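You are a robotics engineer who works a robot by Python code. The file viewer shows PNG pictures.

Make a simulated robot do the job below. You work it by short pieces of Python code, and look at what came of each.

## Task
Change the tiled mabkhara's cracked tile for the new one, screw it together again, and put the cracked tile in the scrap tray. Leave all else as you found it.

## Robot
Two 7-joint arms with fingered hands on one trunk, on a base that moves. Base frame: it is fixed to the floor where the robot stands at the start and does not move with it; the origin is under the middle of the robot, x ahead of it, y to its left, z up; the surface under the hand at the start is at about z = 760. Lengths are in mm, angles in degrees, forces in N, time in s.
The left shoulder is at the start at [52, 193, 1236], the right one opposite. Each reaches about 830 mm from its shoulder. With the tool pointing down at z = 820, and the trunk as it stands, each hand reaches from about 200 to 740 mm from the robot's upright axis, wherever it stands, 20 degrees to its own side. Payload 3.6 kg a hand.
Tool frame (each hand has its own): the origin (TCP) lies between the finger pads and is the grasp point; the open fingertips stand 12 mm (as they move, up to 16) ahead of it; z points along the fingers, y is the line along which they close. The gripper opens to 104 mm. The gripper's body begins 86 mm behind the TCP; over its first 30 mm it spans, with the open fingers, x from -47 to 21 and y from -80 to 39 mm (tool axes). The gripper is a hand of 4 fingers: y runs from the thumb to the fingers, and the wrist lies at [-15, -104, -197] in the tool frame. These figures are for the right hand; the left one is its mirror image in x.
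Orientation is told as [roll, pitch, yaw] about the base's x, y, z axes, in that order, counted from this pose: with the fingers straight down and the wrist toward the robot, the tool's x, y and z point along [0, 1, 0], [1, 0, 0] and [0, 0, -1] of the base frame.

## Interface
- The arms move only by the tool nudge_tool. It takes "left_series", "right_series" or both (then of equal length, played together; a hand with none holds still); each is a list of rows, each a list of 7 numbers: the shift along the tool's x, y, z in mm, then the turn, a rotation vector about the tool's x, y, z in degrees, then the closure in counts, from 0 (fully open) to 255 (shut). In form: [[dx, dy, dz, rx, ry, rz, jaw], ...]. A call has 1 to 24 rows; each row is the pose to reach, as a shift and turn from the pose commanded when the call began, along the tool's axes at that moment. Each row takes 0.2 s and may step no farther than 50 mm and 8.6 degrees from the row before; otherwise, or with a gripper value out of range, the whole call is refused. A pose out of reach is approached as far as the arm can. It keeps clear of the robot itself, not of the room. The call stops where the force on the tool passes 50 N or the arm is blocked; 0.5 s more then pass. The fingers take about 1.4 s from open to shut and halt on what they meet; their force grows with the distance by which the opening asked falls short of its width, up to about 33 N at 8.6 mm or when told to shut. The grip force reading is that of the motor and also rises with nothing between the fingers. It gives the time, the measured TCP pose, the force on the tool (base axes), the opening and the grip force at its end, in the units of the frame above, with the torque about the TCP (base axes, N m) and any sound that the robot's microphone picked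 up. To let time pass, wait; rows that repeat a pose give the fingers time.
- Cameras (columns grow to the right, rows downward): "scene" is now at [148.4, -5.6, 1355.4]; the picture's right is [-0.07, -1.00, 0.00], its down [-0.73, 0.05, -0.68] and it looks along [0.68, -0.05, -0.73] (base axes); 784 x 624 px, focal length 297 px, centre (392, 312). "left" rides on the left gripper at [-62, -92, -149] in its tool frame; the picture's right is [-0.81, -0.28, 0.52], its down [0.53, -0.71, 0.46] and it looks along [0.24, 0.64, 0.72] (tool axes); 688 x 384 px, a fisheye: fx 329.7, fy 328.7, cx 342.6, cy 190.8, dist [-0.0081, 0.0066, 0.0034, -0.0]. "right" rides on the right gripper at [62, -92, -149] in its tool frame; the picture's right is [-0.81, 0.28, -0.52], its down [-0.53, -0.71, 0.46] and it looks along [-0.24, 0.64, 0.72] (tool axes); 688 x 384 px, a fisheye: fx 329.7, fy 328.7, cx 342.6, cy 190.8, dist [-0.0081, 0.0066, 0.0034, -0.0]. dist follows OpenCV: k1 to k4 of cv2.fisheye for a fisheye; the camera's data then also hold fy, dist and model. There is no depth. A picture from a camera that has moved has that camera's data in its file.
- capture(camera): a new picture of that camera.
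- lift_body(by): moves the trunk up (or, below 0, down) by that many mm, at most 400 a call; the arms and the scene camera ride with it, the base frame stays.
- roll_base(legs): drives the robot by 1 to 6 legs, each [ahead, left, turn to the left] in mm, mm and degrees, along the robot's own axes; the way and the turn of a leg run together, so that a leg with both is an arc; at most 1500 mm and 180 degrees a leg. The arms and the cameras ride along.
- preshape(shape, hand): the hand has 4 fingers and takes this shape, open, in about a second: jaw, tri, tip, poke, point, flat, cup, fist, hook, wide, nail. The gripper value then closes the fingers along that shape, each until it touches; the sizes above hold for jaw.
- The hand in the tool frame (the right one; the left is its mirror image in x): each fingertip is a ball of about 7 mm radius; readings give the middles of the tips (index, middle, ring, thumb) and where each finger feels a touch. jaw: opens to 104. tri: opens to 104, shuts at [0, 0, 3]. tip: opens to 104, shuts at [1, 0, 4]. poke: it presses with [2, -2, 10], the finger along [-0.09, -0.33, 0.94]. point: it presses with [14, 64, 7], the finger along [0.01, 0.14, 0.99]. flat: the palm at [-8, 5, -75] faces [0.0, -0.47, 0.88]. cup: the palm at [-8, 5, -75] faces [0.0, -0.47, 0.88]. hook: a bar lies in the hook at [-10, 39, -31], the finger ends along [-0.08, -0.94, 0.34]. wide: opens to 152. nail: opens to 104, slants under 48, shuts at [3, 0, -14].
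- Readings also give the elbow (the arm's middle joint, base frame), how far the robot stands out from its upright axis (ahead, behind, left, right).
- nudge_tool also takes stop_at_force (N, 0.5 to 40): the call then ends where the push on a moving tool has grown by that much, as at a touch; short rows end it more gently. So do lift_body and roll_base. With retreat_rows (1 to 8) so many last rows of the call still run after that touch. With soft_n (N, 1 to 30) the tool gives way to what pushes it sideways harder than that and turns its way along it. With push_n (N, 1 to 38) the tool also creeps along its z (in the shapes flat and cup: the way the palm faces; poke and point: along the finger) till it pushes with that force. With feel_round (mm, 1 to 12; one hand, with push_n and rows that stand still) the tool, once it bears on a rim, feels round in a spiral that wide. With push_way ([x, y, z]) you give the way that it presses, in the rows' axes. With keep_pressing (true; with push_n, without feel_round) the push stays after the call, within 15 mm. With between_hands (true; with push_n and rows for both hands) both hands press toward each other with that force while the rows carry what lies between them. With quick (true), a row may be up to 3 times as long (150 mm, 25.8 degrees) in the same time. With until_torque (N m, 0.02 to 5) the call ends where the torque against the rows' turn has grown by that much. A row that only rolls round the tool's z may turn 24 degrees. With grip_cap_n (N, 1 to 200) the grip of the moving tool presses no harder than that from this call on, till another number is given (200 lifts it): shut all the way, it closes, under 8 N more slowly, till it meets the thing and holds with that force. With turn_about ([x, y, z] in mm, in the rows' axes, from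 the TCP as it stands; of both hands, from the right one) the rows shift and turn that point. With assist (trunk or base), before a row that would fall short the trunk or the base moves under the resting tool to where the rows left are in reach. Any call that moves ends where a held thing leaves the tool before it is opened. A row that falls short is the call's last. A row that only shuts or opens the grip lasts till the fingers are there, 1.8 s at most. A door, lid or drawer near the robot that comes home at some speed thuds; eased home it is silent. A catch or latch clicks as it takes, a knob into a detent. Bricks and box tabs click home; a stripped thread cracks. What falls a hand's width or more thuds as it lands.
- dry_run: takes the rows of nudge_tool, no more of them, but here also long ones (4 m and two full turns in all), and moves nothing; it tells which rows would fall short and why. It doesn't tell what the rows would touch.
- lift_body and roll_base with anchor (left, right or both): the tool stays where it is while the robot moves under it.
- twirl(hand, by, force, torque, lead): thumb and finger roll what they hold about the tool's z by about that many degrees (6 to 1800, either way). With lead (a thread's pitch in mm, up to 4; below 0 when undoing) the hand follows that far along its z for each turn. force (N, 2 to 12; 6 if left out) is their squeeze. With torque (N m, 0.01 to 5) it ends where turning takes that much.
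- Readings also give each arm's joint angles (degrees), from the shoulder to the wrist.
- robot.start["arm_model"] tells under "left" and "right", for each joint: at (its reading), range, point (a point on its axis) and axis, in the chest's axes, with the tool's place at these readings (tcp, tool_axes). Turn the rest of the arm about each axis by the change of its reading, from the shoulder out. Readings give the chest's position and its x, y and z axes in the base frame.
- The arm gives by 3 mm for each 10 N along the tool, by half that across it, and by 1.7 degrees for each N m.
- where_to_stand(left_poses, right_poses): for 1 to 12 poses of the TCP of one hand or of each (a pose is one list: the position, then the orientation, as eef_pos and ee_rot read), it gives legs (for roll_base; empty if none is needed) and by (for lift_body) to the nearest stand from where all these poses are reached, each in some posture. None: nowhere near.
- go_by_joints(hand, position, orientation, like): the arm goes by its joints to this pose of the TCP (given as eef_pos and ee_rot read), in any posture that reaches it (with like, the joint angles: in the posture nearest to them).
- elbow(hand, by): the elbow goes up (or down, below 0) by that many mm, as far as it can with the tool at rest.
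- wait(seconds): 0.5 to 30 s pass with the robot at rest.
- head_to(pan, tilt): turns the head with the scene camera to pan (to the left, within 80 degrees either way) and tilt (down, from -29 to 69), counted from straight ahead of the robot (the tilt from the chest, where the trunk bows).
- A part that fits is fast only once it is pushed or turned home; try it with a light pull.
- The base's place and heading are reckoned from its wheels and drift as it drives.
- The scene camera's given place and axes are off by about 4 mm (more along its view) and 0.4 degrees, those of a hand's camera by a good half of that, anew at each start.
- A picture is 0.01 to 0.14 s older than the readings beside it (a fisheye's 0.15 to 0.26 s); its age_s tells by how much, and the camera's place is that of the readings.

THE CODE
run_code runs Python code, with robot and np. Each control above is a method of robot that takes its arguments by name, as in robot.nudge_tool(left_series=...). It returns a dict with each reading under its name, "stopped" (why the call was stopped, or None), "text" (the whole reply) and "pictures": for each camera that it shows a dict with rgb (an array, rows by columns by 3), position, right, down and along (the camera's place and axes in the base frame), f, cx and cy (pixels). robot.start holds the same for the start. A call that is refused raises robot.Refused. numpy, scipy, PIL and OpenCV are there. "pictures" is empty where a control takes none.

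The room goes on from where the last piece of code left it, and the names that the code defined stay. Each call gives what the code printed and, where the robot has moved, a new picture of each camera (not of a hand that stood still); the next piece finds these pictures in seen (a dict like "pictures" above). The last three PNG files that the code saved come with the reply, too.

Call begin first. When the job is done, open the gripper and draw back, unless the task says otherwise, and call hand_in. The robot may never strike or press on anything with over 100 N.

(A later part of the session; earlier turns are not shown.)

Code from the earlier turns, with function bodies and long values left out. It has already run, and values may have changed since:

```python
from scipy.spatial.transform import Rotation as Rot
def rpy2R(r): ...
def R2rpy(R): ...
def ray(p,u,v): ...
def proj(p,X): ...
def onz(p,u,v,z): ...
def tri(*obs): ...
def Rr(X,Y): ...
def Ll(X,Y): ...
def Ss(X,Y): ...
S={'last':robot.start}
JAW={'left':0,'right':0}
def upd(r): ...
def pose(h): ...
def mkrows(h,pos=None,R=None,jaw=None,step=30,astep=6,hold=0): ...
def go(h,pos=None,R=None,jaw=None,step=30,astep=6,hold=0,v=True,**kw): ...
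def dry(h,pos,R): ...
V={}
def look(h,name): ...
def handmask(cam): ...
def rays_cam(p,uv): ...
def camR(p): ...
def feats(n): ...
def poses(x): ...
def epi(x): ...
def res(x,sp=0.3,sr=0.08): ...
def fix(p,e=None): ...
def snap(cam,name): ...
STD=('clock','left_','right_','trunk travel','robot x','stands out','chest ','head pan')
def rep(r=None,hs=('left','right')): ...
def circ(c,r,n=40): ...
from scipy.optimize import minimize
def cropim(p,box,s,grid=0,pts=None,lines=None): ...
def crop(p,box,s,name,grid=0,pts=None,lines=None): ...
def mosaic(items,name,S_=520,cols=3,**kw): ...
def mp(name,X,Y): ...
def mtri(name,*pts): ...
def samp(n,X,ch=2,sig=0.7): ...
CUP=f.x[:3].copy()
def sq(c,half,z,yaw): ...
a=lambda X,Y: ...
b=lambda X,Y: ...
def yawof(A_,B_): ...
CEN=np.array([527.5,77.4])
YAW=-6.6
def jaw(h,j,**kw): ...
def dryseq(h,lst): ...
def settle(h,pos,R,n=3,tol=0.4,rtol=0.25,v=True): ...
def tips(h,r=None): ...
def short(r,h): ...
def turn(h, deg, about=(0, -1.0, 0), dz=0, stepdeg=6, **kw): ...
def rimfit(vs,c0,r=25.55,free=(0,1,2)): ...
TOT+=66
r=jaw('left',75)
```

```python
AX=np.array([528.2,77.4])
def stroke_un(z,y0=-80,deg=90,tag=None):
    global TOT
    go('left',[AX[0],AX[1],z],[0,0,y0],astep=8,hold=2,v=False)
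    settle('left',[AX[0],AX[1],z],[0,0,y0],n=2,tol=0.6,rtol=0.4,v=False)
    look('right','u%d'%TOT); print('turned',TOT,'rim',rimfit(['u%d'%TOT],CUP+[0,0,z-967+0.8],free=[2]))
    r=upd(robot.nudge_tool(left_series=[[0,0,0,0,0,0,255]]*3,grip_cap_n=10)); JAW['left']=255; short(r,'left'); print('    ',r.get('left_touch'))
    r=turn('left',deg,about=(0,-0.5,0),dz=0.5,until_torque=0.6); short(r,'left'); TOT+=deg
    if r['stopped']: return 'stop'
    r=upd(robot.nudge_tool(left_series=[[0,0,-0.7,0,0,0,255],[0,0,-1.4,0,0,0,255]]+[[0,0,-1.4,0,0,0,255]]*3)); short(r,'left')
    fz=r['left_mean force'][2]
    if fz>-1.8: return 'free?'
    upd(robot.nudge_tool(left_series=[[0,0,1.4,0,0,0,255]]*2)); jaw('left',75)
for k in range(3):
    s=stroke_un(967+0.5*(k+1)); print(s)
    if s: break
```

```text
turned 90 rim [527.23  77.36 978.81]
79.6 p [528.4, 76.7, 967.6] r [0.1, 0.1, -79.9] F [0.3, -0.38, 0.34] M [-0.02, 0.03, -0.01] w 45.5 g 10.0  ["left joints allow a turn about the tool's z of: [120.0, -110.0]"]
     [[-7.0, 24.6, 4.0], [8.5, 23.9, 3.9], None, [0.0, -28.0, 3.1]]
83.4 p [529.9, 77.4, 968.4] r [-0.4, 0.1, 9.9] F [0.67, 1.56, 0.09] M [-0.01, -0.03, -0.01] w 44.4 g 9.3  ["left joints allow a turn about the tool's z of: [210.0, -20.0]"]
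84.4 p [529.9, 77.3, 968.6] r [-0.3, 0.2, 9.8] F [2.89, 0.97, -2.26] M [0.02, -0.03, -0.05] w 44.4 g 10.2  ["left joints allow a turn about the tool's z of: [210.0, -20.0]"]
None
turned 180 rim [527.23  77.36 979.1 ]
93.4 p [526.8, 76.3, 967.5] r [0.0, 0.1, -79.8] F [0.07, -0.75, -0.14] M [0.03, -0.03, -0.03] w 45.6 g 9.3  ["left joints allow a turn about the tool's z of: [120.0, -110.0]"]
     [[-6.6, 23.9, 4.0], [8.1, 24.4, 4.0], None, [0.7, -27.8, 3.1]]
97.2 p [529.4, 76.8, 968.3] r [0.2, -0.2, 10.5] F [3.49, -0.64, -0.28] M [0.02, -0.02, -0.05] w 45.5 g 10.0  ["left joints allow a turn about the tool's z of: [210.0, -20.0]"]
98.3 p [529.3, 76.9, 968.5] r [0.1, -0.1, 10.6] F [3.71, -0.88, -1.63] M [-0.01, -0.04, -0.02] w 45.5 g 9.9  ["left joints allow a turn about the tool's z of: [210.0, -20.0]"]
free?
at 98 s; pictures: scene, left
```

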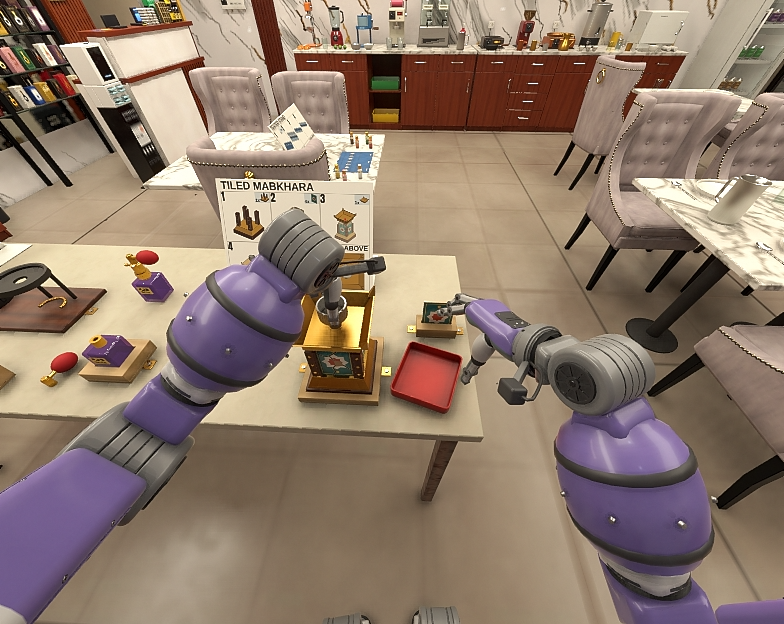

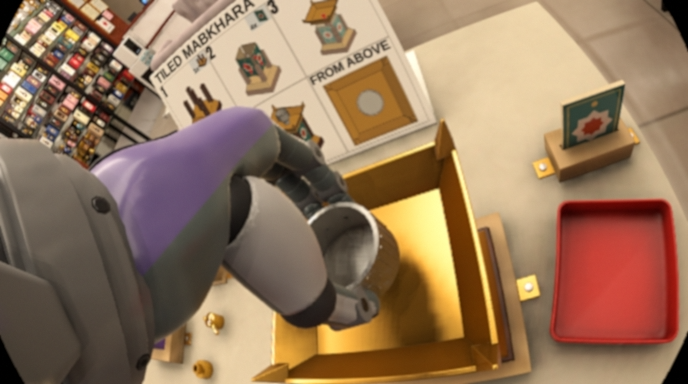

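```python
upd(robot.nudge_tool(left_series=[[0,0,1.4,0,0,0,255]]*2)); jaw('left',75)
def stroke_un(y0=-80,deg=90):
    global TOT
    z=967+TOT/360*1.5
    go('left',[AX[0],AX[1],z],[0,0,y0],astep=8,hold=2,v=False)
    settle('left',[AX[0],AX[1],z],[0,0,y0],n=1,tol=0.8,rtol=0.5,v=False)
    look('right','u%d'%TOT); print('turned',TOT,'rim',rimfit(['u%d'%TOT],CUP+[0,0,z-967+0.8],free=[2]))
    r=upd(robot.nudge_tool(left_series=[[0,0,0,0,0,0,255]]*3,grip_cap_n=10)); JAW['left']=255
    r=turn('left',deg,about=(0,-1,0),dz=0.5,until_torque=0.6); short(r,'left'); TOT+=deg
    if r['stopped']: return 'stop'
    z0=r['left_eef_pos'][2]
    r=upd(robot.nudge_tool(left_series=[[0,0,-1.2,0,0,0,255],[0,0,-2.5,0,0,0,255]]+[[0,0,-2.5,0,0,0,255]]*3))
    fz=r['left_mean force'][2]; dz=r['left_eef_pos'][2]-z0; print('   pull',fz,round(dz,1))
    if fz>-2.2 and dz>1.1: return 'free?'
    upd(robot.nudge_tool(left_series=[[0,0,2.5,0,0,0,255]]*2)); jaw('left',75)
for k in range(6):
    s=stroke_un()
    if s: print(s); break
```

```text
turned 270 rim [527.23  77.36 979.36]
110.3 p [531.1, 78.7, 969.0] r [-0.3, -0.1, 10.0] F [-3.31, 1.59, -0.16] M [-0.02, 0.03, -0.04] w 44.7 g 9.6  ["left joints allow a turn about the tool's z of: [180.0, -20.0]"]
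   pull -4.03 0.5
turned 360 rim [527.23  77.36 979.85]
123.7 p [529.8, 79.0, 968.7] r [0.3, 0.0, 10.2] F [-2.09, -3.04, -0.18] M [0.01, 0.05, -0.04] w 45.5 g 9.8  ["left joints allow a turn about the tool's z of: [210.0, -20.0]"]
   pull -3.79 0.5
turned 450 rim [527.23  77.36 980.09]
137.0 p [529.3, 79.4, 969.4] r [-0.2, -0.1, 10.3] F [0.04, 0.33, -0.06] M [0.0, 0.0, -0.03] w 43.9 g 10.6  ["left joints allow a turn about the tool's z of: [210.0, -20.0]"]
   pull -4.41 0.5
turned 540 rim [527.23  77.36 980.45]
150.2 p [528.1, 77.8, 968.6] r [0.2, 0.0, 10.3] F [1.72, 0.18, -0.15] M [0.0, -0.01, -0.01] w 44.2 g 9.7  ["left joints allow a turn about the tool's z of: [210.0, -20.0]"]
   pull -4.53 1.2
turned 630 rim [527.23  77.36 980.77]
163.5 p [530.1, 78.6, 969.8] r [0.3, 0.0, 9.9] F [-0.22, -0.22, 0.24] M [0.03, 0.02, -0.06] w 45.8 g 9.8  ["left joints allow a turn about the tool's z of: [210.0, -20.0]"]
   pull -5.89 -0.2
turned 720 rim [527.23  77.36 981.  ]
176.6 p [528.9, 79.2, 970.7] r [0.3, 0.0, 10.0] F [-0.51, 1.63, 0.04] M [0.03, 0.03, -0.1] w 45.4 g 10.2  ["left joints allow a turn about the tool's z of: [210.0, -20.0]"]
   pull -3.33 1.0
at 180 s; pictures: scene, left
```

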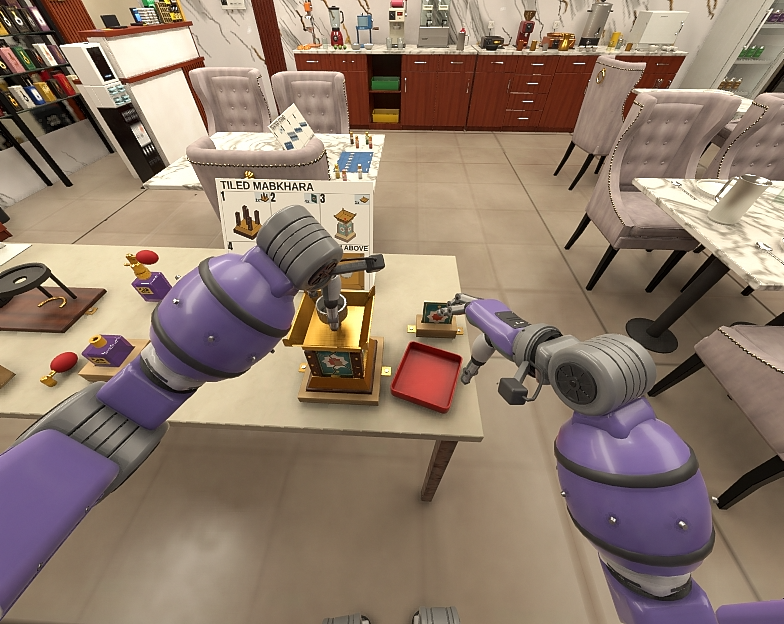

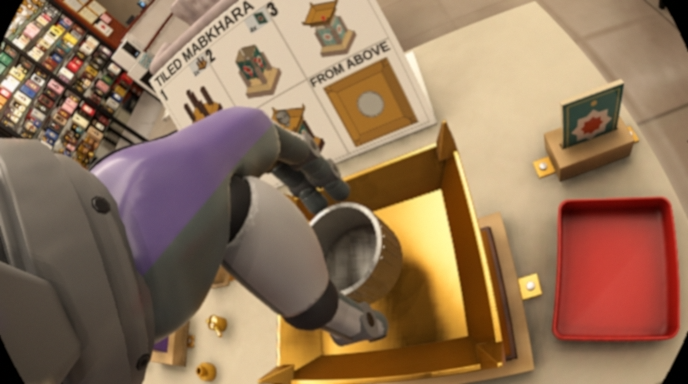

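```python
print(S['last']['left_joint angles'],S['last']['left_elbow'])
for k in range(6):
    s=stroke_un()
    if s: print(s); break
print(S['last']['left_joint angles'],S['last']['left_elbow'])
snap('right','rd'); crop(V['rd'],(60,0,320,200),4,'a.png')
```

```text
[67.4, 22.2, -47.3, 109.0, 18.1, -103.0, 57.8] [277.2, 292.7, 1043.2]
turned 810 rim [527.23  77.36 981.24]
189.2 p [528.9, 78.7, 969.1] r [-0.4, -0.2, 10.2] F [2.54, -0.58, 0.41] M [0.0, -0.02, -0.02] w 45.2 g 10.4  ["left joints allow a turn about the tool's z of: [210.0, -20.0]"]
   pull -4.08 0.5
turned 900 rim [527.23  77.36 996.38]
202.3 p [530.1, 78.8, 971.3] r [0.1, 0.3, 10.1] F [-0.2, 0.54, 0.13] M [-0.02, 0.01, -0.06] w 45.4 g 9.9  ["left joints allow a turn about the tool's z of: [210.0, -20.0]"]
   pull -4.16 0.2
turned 990 rim [527.23  77.36 996.42]
215.5 p [529.7, 78.8, 973.9] r [0.4, 0.1, 10.0] F [-0.59, 1.6, -2.57] M [-0.02, -0.01, -0.04] w 45.3 g 10.7  ["left joints allow a turn about the tool's z of: [210.0, -110.0]"]
   pull -6.71 0.8
turned 1080 rim [527.23  77.36 996.57]
228.9 p [528.9, 78.0, 970.7] r [0.1, 0.1, 9.9] F [-0.48, -2.77, -0.46] M [-0.05, -0.03, -0.03] w 46.4 g 10.0  ["left joints allow a turn about the tool's z of: [210.0, -110.0]"]
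   pull -3.47 0.9
turned 1170 rim [527.23  77.36 982.55]
241.9 p [529.4, 78.6, 972.0] r [-0.3, -0.3, 10.1] F [2.02, -2.22, -1.78] M [-0.06, -0.02, -0.05] w 45.1 g 10.4  ["left joints allow a turn about the tool's z of: [210.0, -110.0]"]
   pull -5.6 0.8
turned 1260 rim [527.23  77.36 996.91]
255.0 p [528.1, 79.7, 973.4] r [-0.3, 0.2, 10.1] F [-1.65, -3.77, 0.07] M [-0.01, 0.02, -0.03] w 45.7 g 9.7  ["left joints allow a turn about the tool's z of: [210.0, -110.0]"]
   pull -3.77 0.4
[73.4, 27.2, -55.3, 109.3, 25.2, -99.9, 65.4] [288.0, 314.9, 1072.8]
at 258 s; pictures: scene, a.png
```

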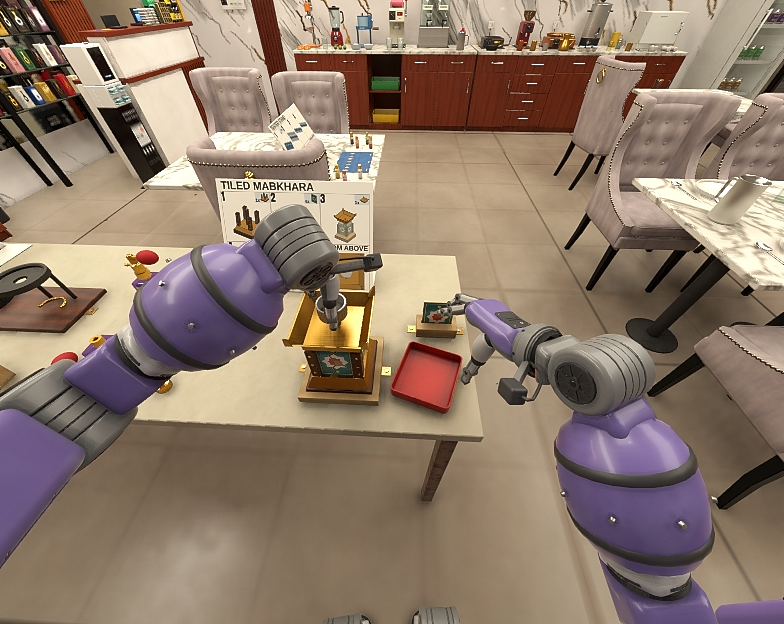

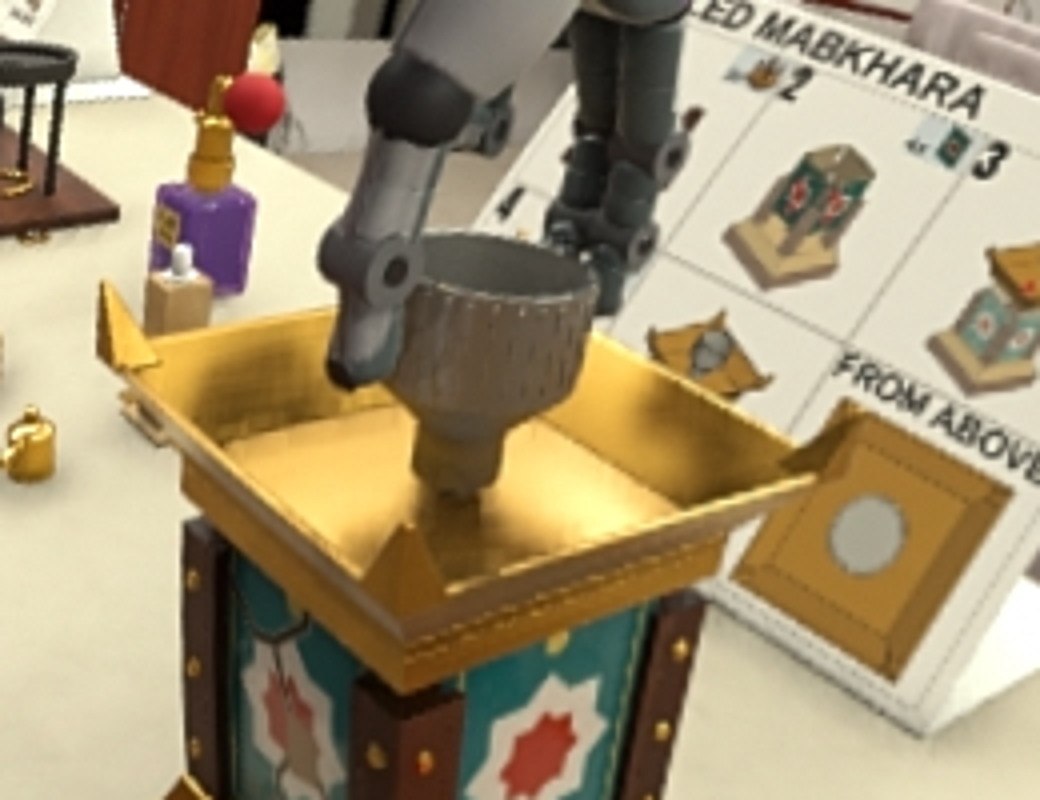

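```python
def rimz(n,z0,c=CUP):
    zs=np.arange(z0-2.5,z0+2.5,0.05)
    sc=[samp(n,circ([c[0],c[1],z],25.55,120)).mean()-0.5*(samp(n,circ([c[0],c[1],z-1.8],25.55,120)).mean()+samp(n,circ([c[0],c[1],z+1.8],25.55,120)).mean()) for z in zs]
    return round(float(zs[int(np.argmax(sc))]),2)
print([(t,rimz('u%d'%t,978.4+t/288)) for t in range(90,1261,90)],rimz('ra',978.4))
def stroke_un(y0=-80,deg=90):
    global TOT
    z=967+TOT/360*1.25
    go('left',[AX[0],AX[1],z],[0,0,y0],astep=8,hold=2,v=False)
    settle('left',[AX[0],AX[1],z],[0,0,y0],n=1,tol=0.8,rtol=0.5,v=False)
    look('right','u%d'%TOT); print('turned',TOT,'rim',rimz('u%d'%TOT,978.4+TOT/288))
    r=upd(robot.nudge_tool(left_series=[[0,0,0,0,0,0,255]]*3,grip_cap_n=10)); JAW['left']=255
    r=turn('left',deg,about=(0,-1,0),dz=0.5,until_torque=0.6); short(r,'left'); TOT+=deg
    if r['stopped']: return 'stop'
    z0=r['left_eef_pos'][2]
    r=upd(robot.nudge_tool(left_series=[[0,0,-1.2,0,0,0,255],[0,0,-2.5,0,0,0,255]]+[[0,0,-2.5,0,0,0,255]]*3))
    fz=r['left_mean force'][2]; dz=r['left_eef_pos'][2]-z0; print('   pull',fz,round(dz,1))
    if fz>-2.4: return 'free?'
    upd(robot.nudge_tool(left_series=[[0,0,2.5,0,0,0,255]]*2)); jaw('left',75)
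for k in range(5):
    s=stroke_un()
    if s: print(s); break
print(S['last']['left_joint angles'],S['last']['left_elbow'])
snap('right','rd'); crop(V['rd'],(60,0,320,200),4,'a.png')
```

```text
[(90, 978.41), (180, 978.72), (270, 979.04), (360, 979.4), (450, 979.71), (540, 980.07), (630, 980.29), (720, 980.65), (810, 980.96), (900, 981.22), (990, 981.54), (1080, 981.9), (1170, 982.16), (1260, 982.52)] 978.1
turned 1350 rim 982.89
268.0 p [528.6, 79.4, 970.5] r [0.0, -0.3, 10.1] F [0.9, 0.98, -0.18] M [0.05, -0.02, 0.03] w 45.5 g 10.0  ["left joints allow a turn about the tool's z of: [210.0, -110.0]"]
   pull -0.73 1.8
free?
[74.6, 27.6, -57.1, 109.5, 25.5, -99.7, 66.7] [290.2, 316.7, 1074.7]
at 269 s; pictures: scene, left, a.png
```

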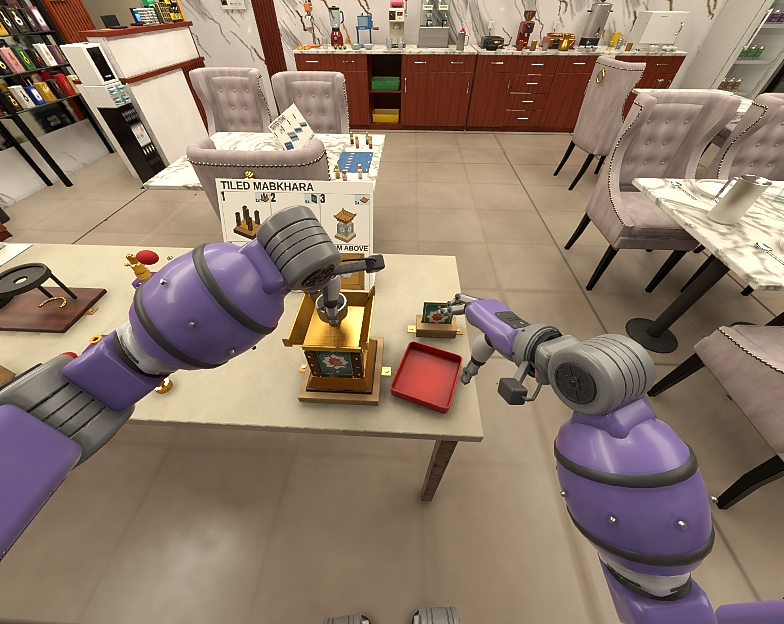

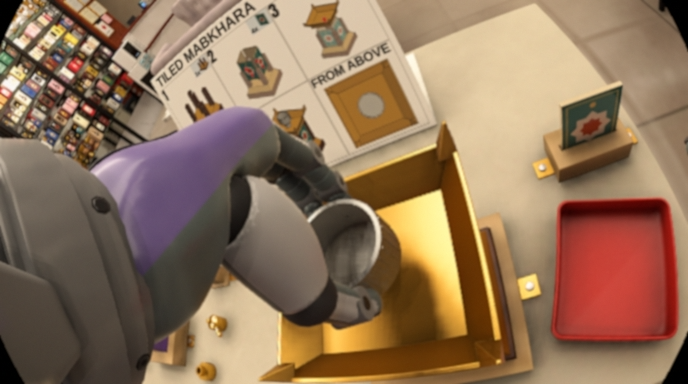

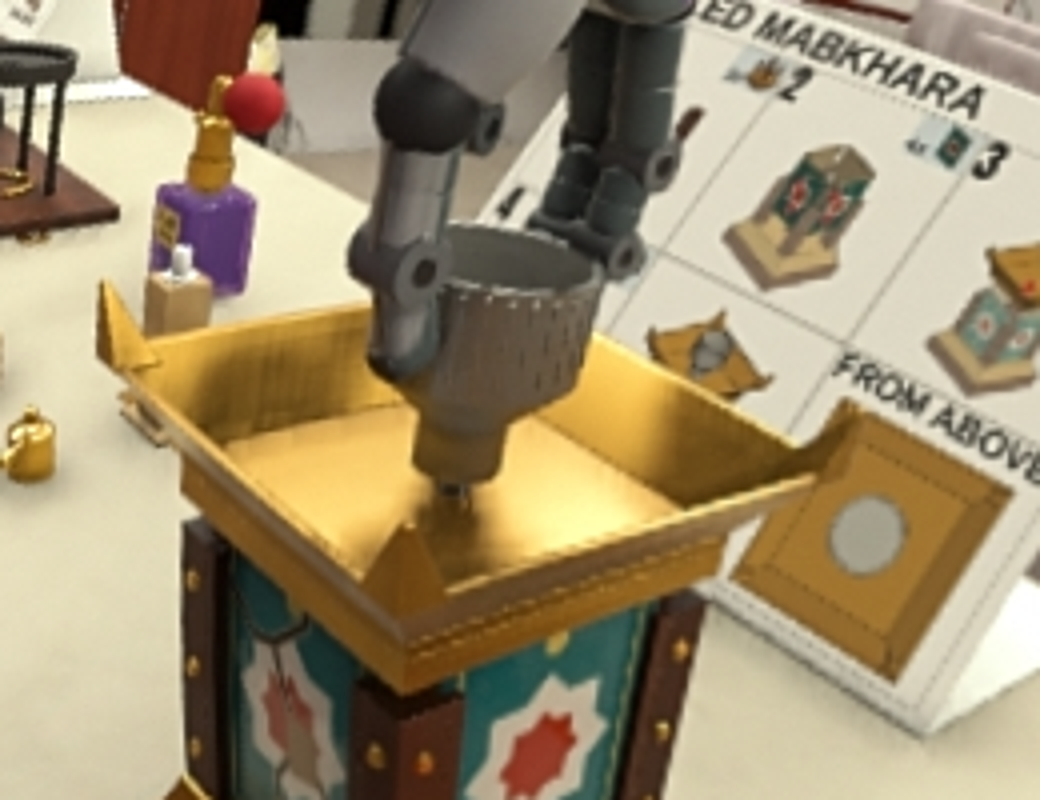

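```python
rep(None,'left'); CUPOFF=dict(pose=pose('left'),tips=S['last']['left_fingertips'],touch=S['last'].get('left_touch')); snap('left','cup_off')
p,R=pose('left')
go('left',p+[0,0,10],R,step=2,hold=3,stop_at_force=4)
snap('right','re'); crop(V['re'],(110,20,250,160),7,'a.png')
if not S['last']['stopped']:
    go('left',p+[0,0,45],R,step=6,hold=3,stop_at_force=4)
    look('right','rf'); snap('left','lf'); crop(V['rf'],(110,0,270,160),6,'b.png')
```

```text
l p [528.2, 78.7, 972.3] r [0.0, -0.2, 10.0] F [0.26, 0.02, -0.73] M [-0.03, 0.01, 0.01] w 44.8 g 9.7
   >> left_touch: [[-6.8, 24.7, 4.0], [8.4, 24.4, 3.4], -, [-0.4, -27.4, 3.5]]
   >> left joints allow a turn about the tool's z of: [210.0, -110.0]
l p [529.1, 80.0, 982.6] r [0.0, -0.2, 10.0] F [-0.1, -0.3, -0.96] M [-0.01, 0.03, 0.02] w 44.7 g 10.1
   >> left_touch: [[-7.2, 25.4, 3.7], [8.1, 24.4, 3.3], -, [0.9, -27.2, 3.3]]
   >> left joints allow a turn about the tool's z of: [210.0, -110.0]
l p [527.4, 78.5, 1017.8] r [0.0, -0.2, 10.0] F [0.3, 0.05, -0.61] M [0.01, 0.0, -0.01] w 44.8 g 10.4
   >> left_touch: [[-7.2, 25.5, 4.2], [7.5, 23.3, 4.2], -, [-0.1, -27.1, 2.8]]
   >> left joints allow a turn about the tool's z of: [210.0, -130.0]
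at 274 s; pictures: scene, left, a.png, b.png
```

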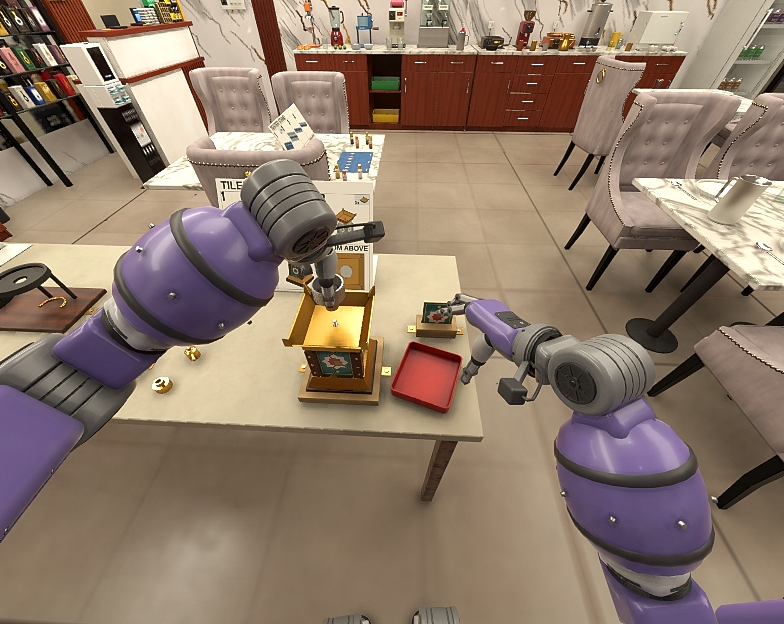

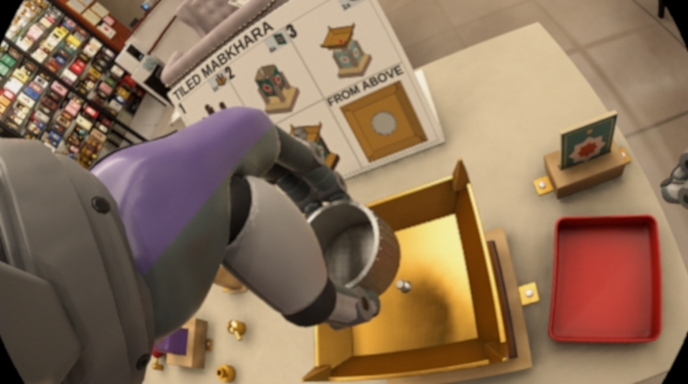

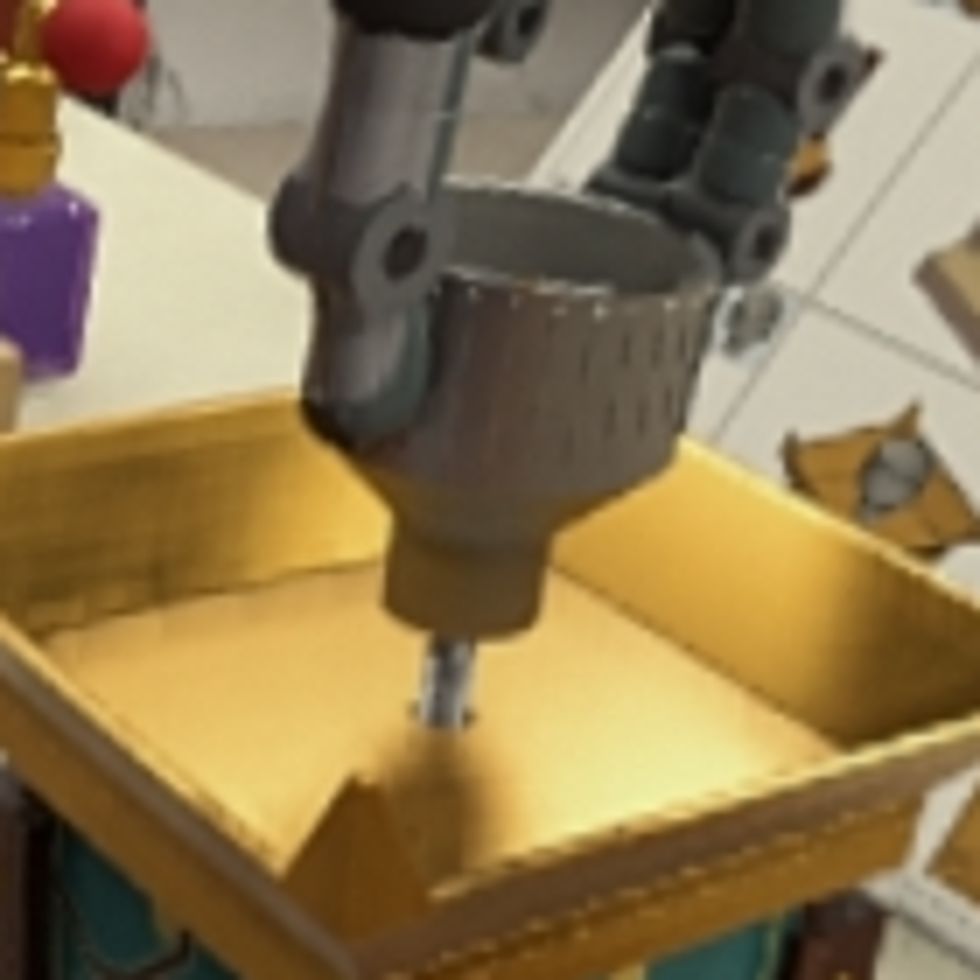

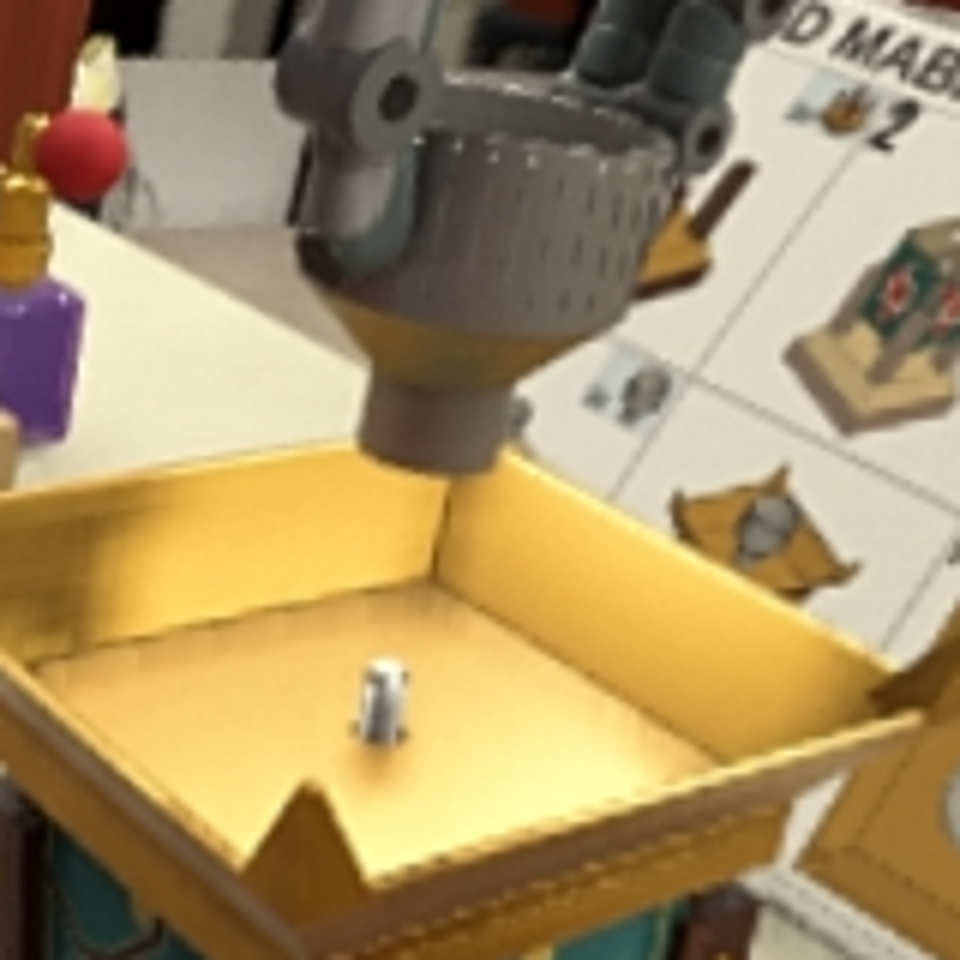

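```python
s0=V['s0']
for n,(u,v) in dict(collar=(162,388),nozzle=(192,357),pillar=(205,330),edge1=(150,421),edge2=(280,428)).items(): print(n,onz(s0,u,v,760).round())
go('left',[527,120,1040],[0,0,5],step=20)
go('left',[530,295,1030],[0,0,-25],step=25,hold=1)
go('left',[530,295,840],[0,0,-25],step=25,hold=2,stop_at_force=6)
print(S['last']['left_joint angles'],S['last']['left_elbow'])
```

```text
collar [506. 479. 760.]
nozzle [587. 446. 760.]
pillar [671. 445. 760.]
edge1 [431. 470. 760.]
edge2 [399. 202. 760.]
l p [525.9, 119.1, 1040.9] r [0.2, 0.1, 5.2] F [-0.6, -0.8, -0.4] M [-0.02, 0.0, 0.02] w 44.8 g 10.1
   >> left_touch: [[-6.8, 25.0, 3.9], [8.2, 24.8, 4.0], -, [-0.1, -27.1, 2.7]]
   >> left joints allow a turn about the tool's z of: [210.0, -120.0]
l p [530.6, 296.1, 1029.0] r [-0.2, -0.2, -25.2] F [0.8, 0.0, -1.0] M [0.02, -0.01, -0.02] w 44.8 g 9.6
   >> left_touch: [[-6.7, 25.1, 3.8], [7.9, 23.7, 3.6], -, [0.4, -26.5, 2.9]]
   >> left joints allow a turn about the tool's z of: [150.0, -190.0]
l p [531.5, 294.8, 841.6] r [0.3, 0.2, -25.1] F [0.54, 0.19, -1.15] M [0.0, 0.02, 0.01] w 44.8 g 9.9
   >> left_touch: [[-6.8, 24.4, 4.2], [7.7, 23.8, 3.4], -, [1.6, -27.0, 3.0]]
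   >> left joints allow a turn about the tool's z of: [90.0, -180.0]
[51.3, 54.7, -40.8, 90.2, 61.7, -48.4, -3.6] [169.7, 436.9, 1079.1]
at 285 s; pictures: scene, left
```

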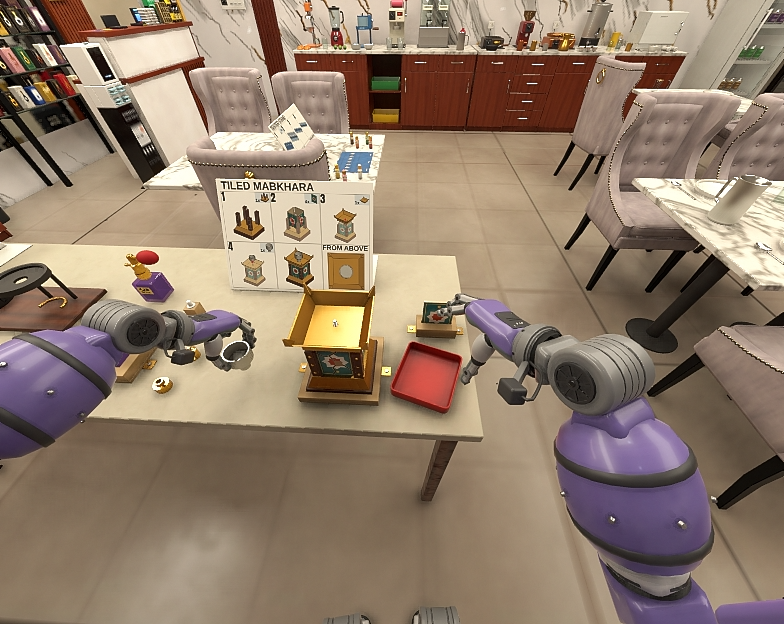

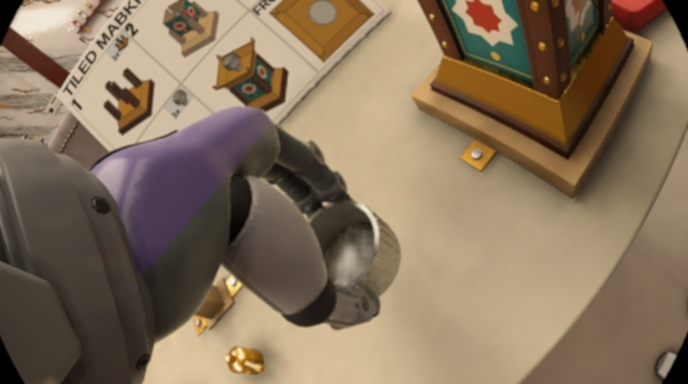

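```python
go('left',[530,295,812],[0,0,-25],step=6,hold=2,stop_at_force=3)
p,R=pose('left')
r=upd(robot.nudge_tool(left_series=[[0,0,0.8*(i+1),0,0,0,255] for i in range(16)],stop_at_force=1.8)); short(r,'left')
r=upd(robot.wait(seconds=0.8)); short(r,'left')
```

```text
l p [528.5, 292.9, 811.3] r [-0.3, 0.1, -24.5] F [0.0, -0.14, -0.54] M [0.0, 0.01, -0.02] w 44.8 g 10.3
   >> left_touch: [[-6.6, 24.9, 3.5], [8.3, 23.9, 4.0], -, [0.9, -26.5, 3.1]]
   >> left joints allow a turn about the tool's z of: [80.0, -170.0]
289.4 p [529.3, 293.3, 804.5] r [-0.2, 0.1, -24.5] F [-0.5, 1.2, 0.7] M [0.0, 0.01, -0.04] w 45.5 g 9.4 stopped in row 11 (left hand): the force on the tool changed by as much as was asked; the commanded pose now lies on the row's line, as far along as the tool got ["left joints allow a turn about the tool's z of: [70.0, -170.0]", "stopped in row 11 (left hand): the force on the tool changed by as much as was asked; the commanded pose now lies on the row's line, as far along as the tool got"]
290.2 p [529.3, 293.3, 804.5] r [-0.3, 0.1, -24.5] F [-0.21, -0.15, 0.32] M [-0.02, 0.05, 0.01] w 45.6 g 10.5  []
at 290 s; pictures: scene, left
```

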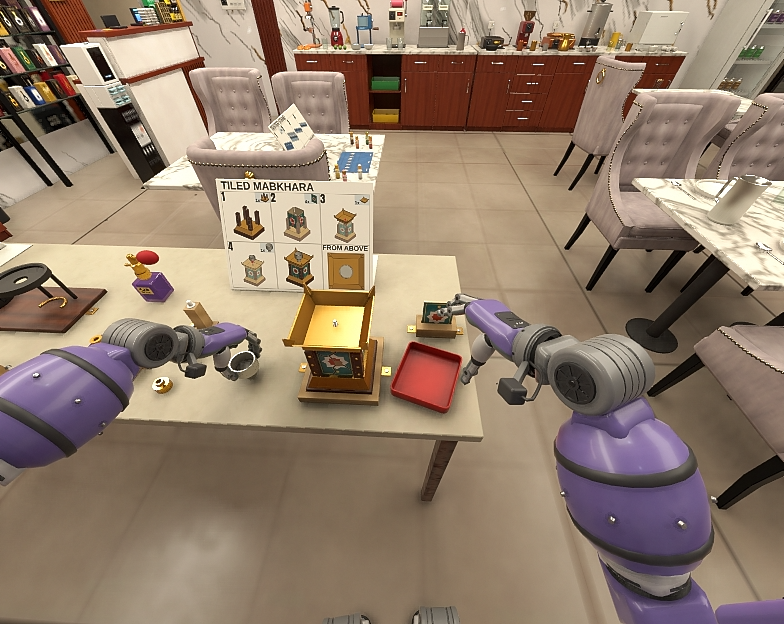

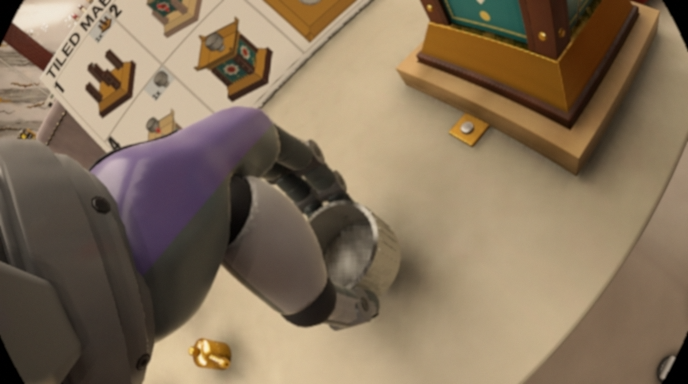

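```python
CUPDOWN=pose('left')
r=upd(robot.nudge_tool(left_series=[[0,0,0,0,0,0,j] for j in (160,150,145,140,135,130,125,120,110,100,85,70,60,60)])); JAW['left']=60; short(r,'left')
look('left','cupdown')
p,R=pose('left')
go('left',p+[0,0,60],R,step=10,hold=1,stop_at_force=3)
look('left','cupdown2')
```

```text
294.0 p [529.5, 293.3, 804.4] r [-0.3, 0.1, -24.5] F [-0.12, -0.03, 0.14] M [-0.01, 0.01, 0.0] w 81.0 g 0.0  ["left joints allow a turn about the tool's z of: [70.0, -170.0]"]
l p [528.5, 294.9, 863.7] r [-0.3, 0.0, -24.5] F [1.4, 0.8, -0.4] M [0.02, 0.05, 0.0] w 81.0 g 0.1
   >> left joints allow a turn about the tool's z of: [90.0, -110.0]
at 298 s; pictures: scene, left
```

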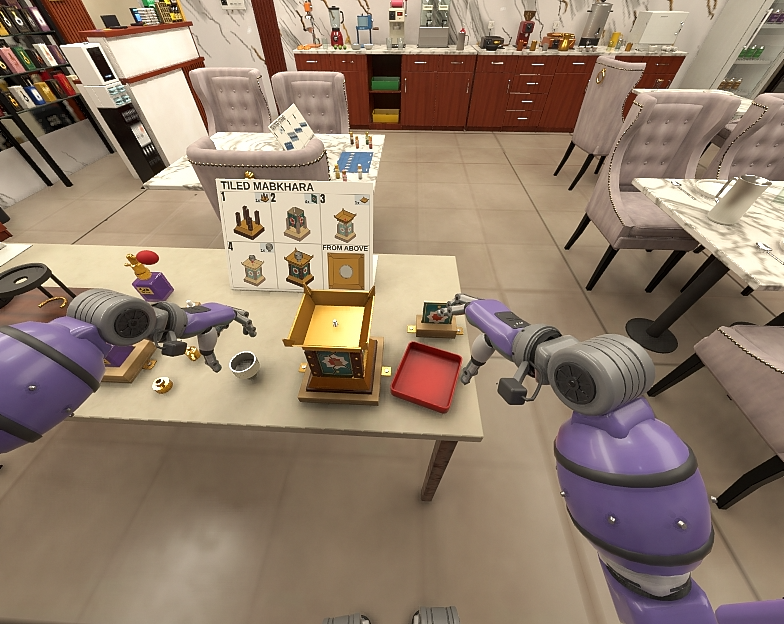

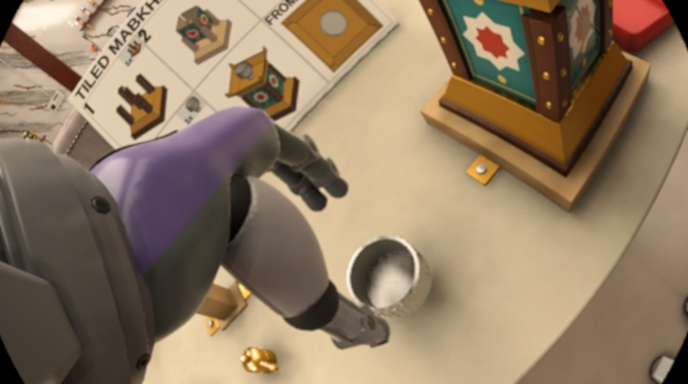

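```python
go('left',[530,290,1020],[0,0,-25],step=30)
jaw('left',0)
r=upd(robot.preshape(shape='wide',hand='left')); JAW['left']=0; print(r['left_gripper_width'],r['left_fingertips'])
for j in (15,30,45,60,80,0):
    r=upd(robot.nudge_tool(left_series=[[0,0,0,0,0,0,j]]*3,grip_cap_n=10)); print(j,r['left_gripper_width'],r['left_fingertips'])
go('left',[527.5,77.4,1000],[0,0,YAW],step=25,hold=2)
look('left','lw'); snap('right','rw')
L=[sq(CEN,66,945,YAW),sq(CEN,53,908.5,YAW),sq(CEN,53,921,YAW)]
mosaic([(n,[527,77,940],115) for n in ['r8','r6','r7','r0']],'a.png',S_=760,cols=2,lines=L)
crop(V['rw'],(40,0,360,200),4,'b.png',pts=tips('left'))
```

```text
l p [529.1, 287.8, 1020.3] r [-0.1, -0.1, -25.1] F [-0.6, -0.5, 0.6] M [0.02, -0.01, 0.0] w 81.0 g 0.0
   >> left joints allow a turn about the tool's z of: [160.0, -170.0]
127.4 [[-6.6, 81.8, -14.4], [10.5, 82.7, -12.6], [27.6, 78.4, -13.9], [-4.2, -83.0, -14.2]]
15 143.9 [[-5.6, 77.6, -11.2], [10.7, 78.9, -8.8], [27.3, 78.9, -12.9], [1.3, -78.9, -10.9]]
30 134.7 [[-5.7, 73.0, -6.7], [11.5, 74.6, -5.8], [27.2, 74.3, -10.2], [0.1, -74.1, -7.5]]
45 124.2 [[-6.1, 69.4, -2.7], [10.6, 70.1, -2.5], [27.2, 69.5, -6.8], [0.1, -69.1, -3.9]]
60 117.5 [[-6.3, 64.0, -1.3], [11.4, 64.3, 0.2], [27.7, 66.2, -2.8], [-0.3, -65.3, -2.2]]
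80 104.6 [[-5.5, 59.0, 3.3], [11.5, 58.7, 4.5], [27.0, 60.5, 0.0], [-0.5, -60.4, 2.1]]
0 151.7 [[-6.1, 82.3, -14.8], [11.3, 83.3, -12.8], [28.1, 84.2, -17.2], [-0.5, -84.1, -15.9]]
l p [526.9, 78.2, 998.2] r [0.5, 0.1, -6.8] F [0.0, 0.08, -0.11] M [0.02, 0.03, 0.0] w 151.7 g 0.1
   >> left joints allow a turn about the tool's z of: [200.0, -130.0]
at 319 s; pictures: scene, left, a.png, b.png
```

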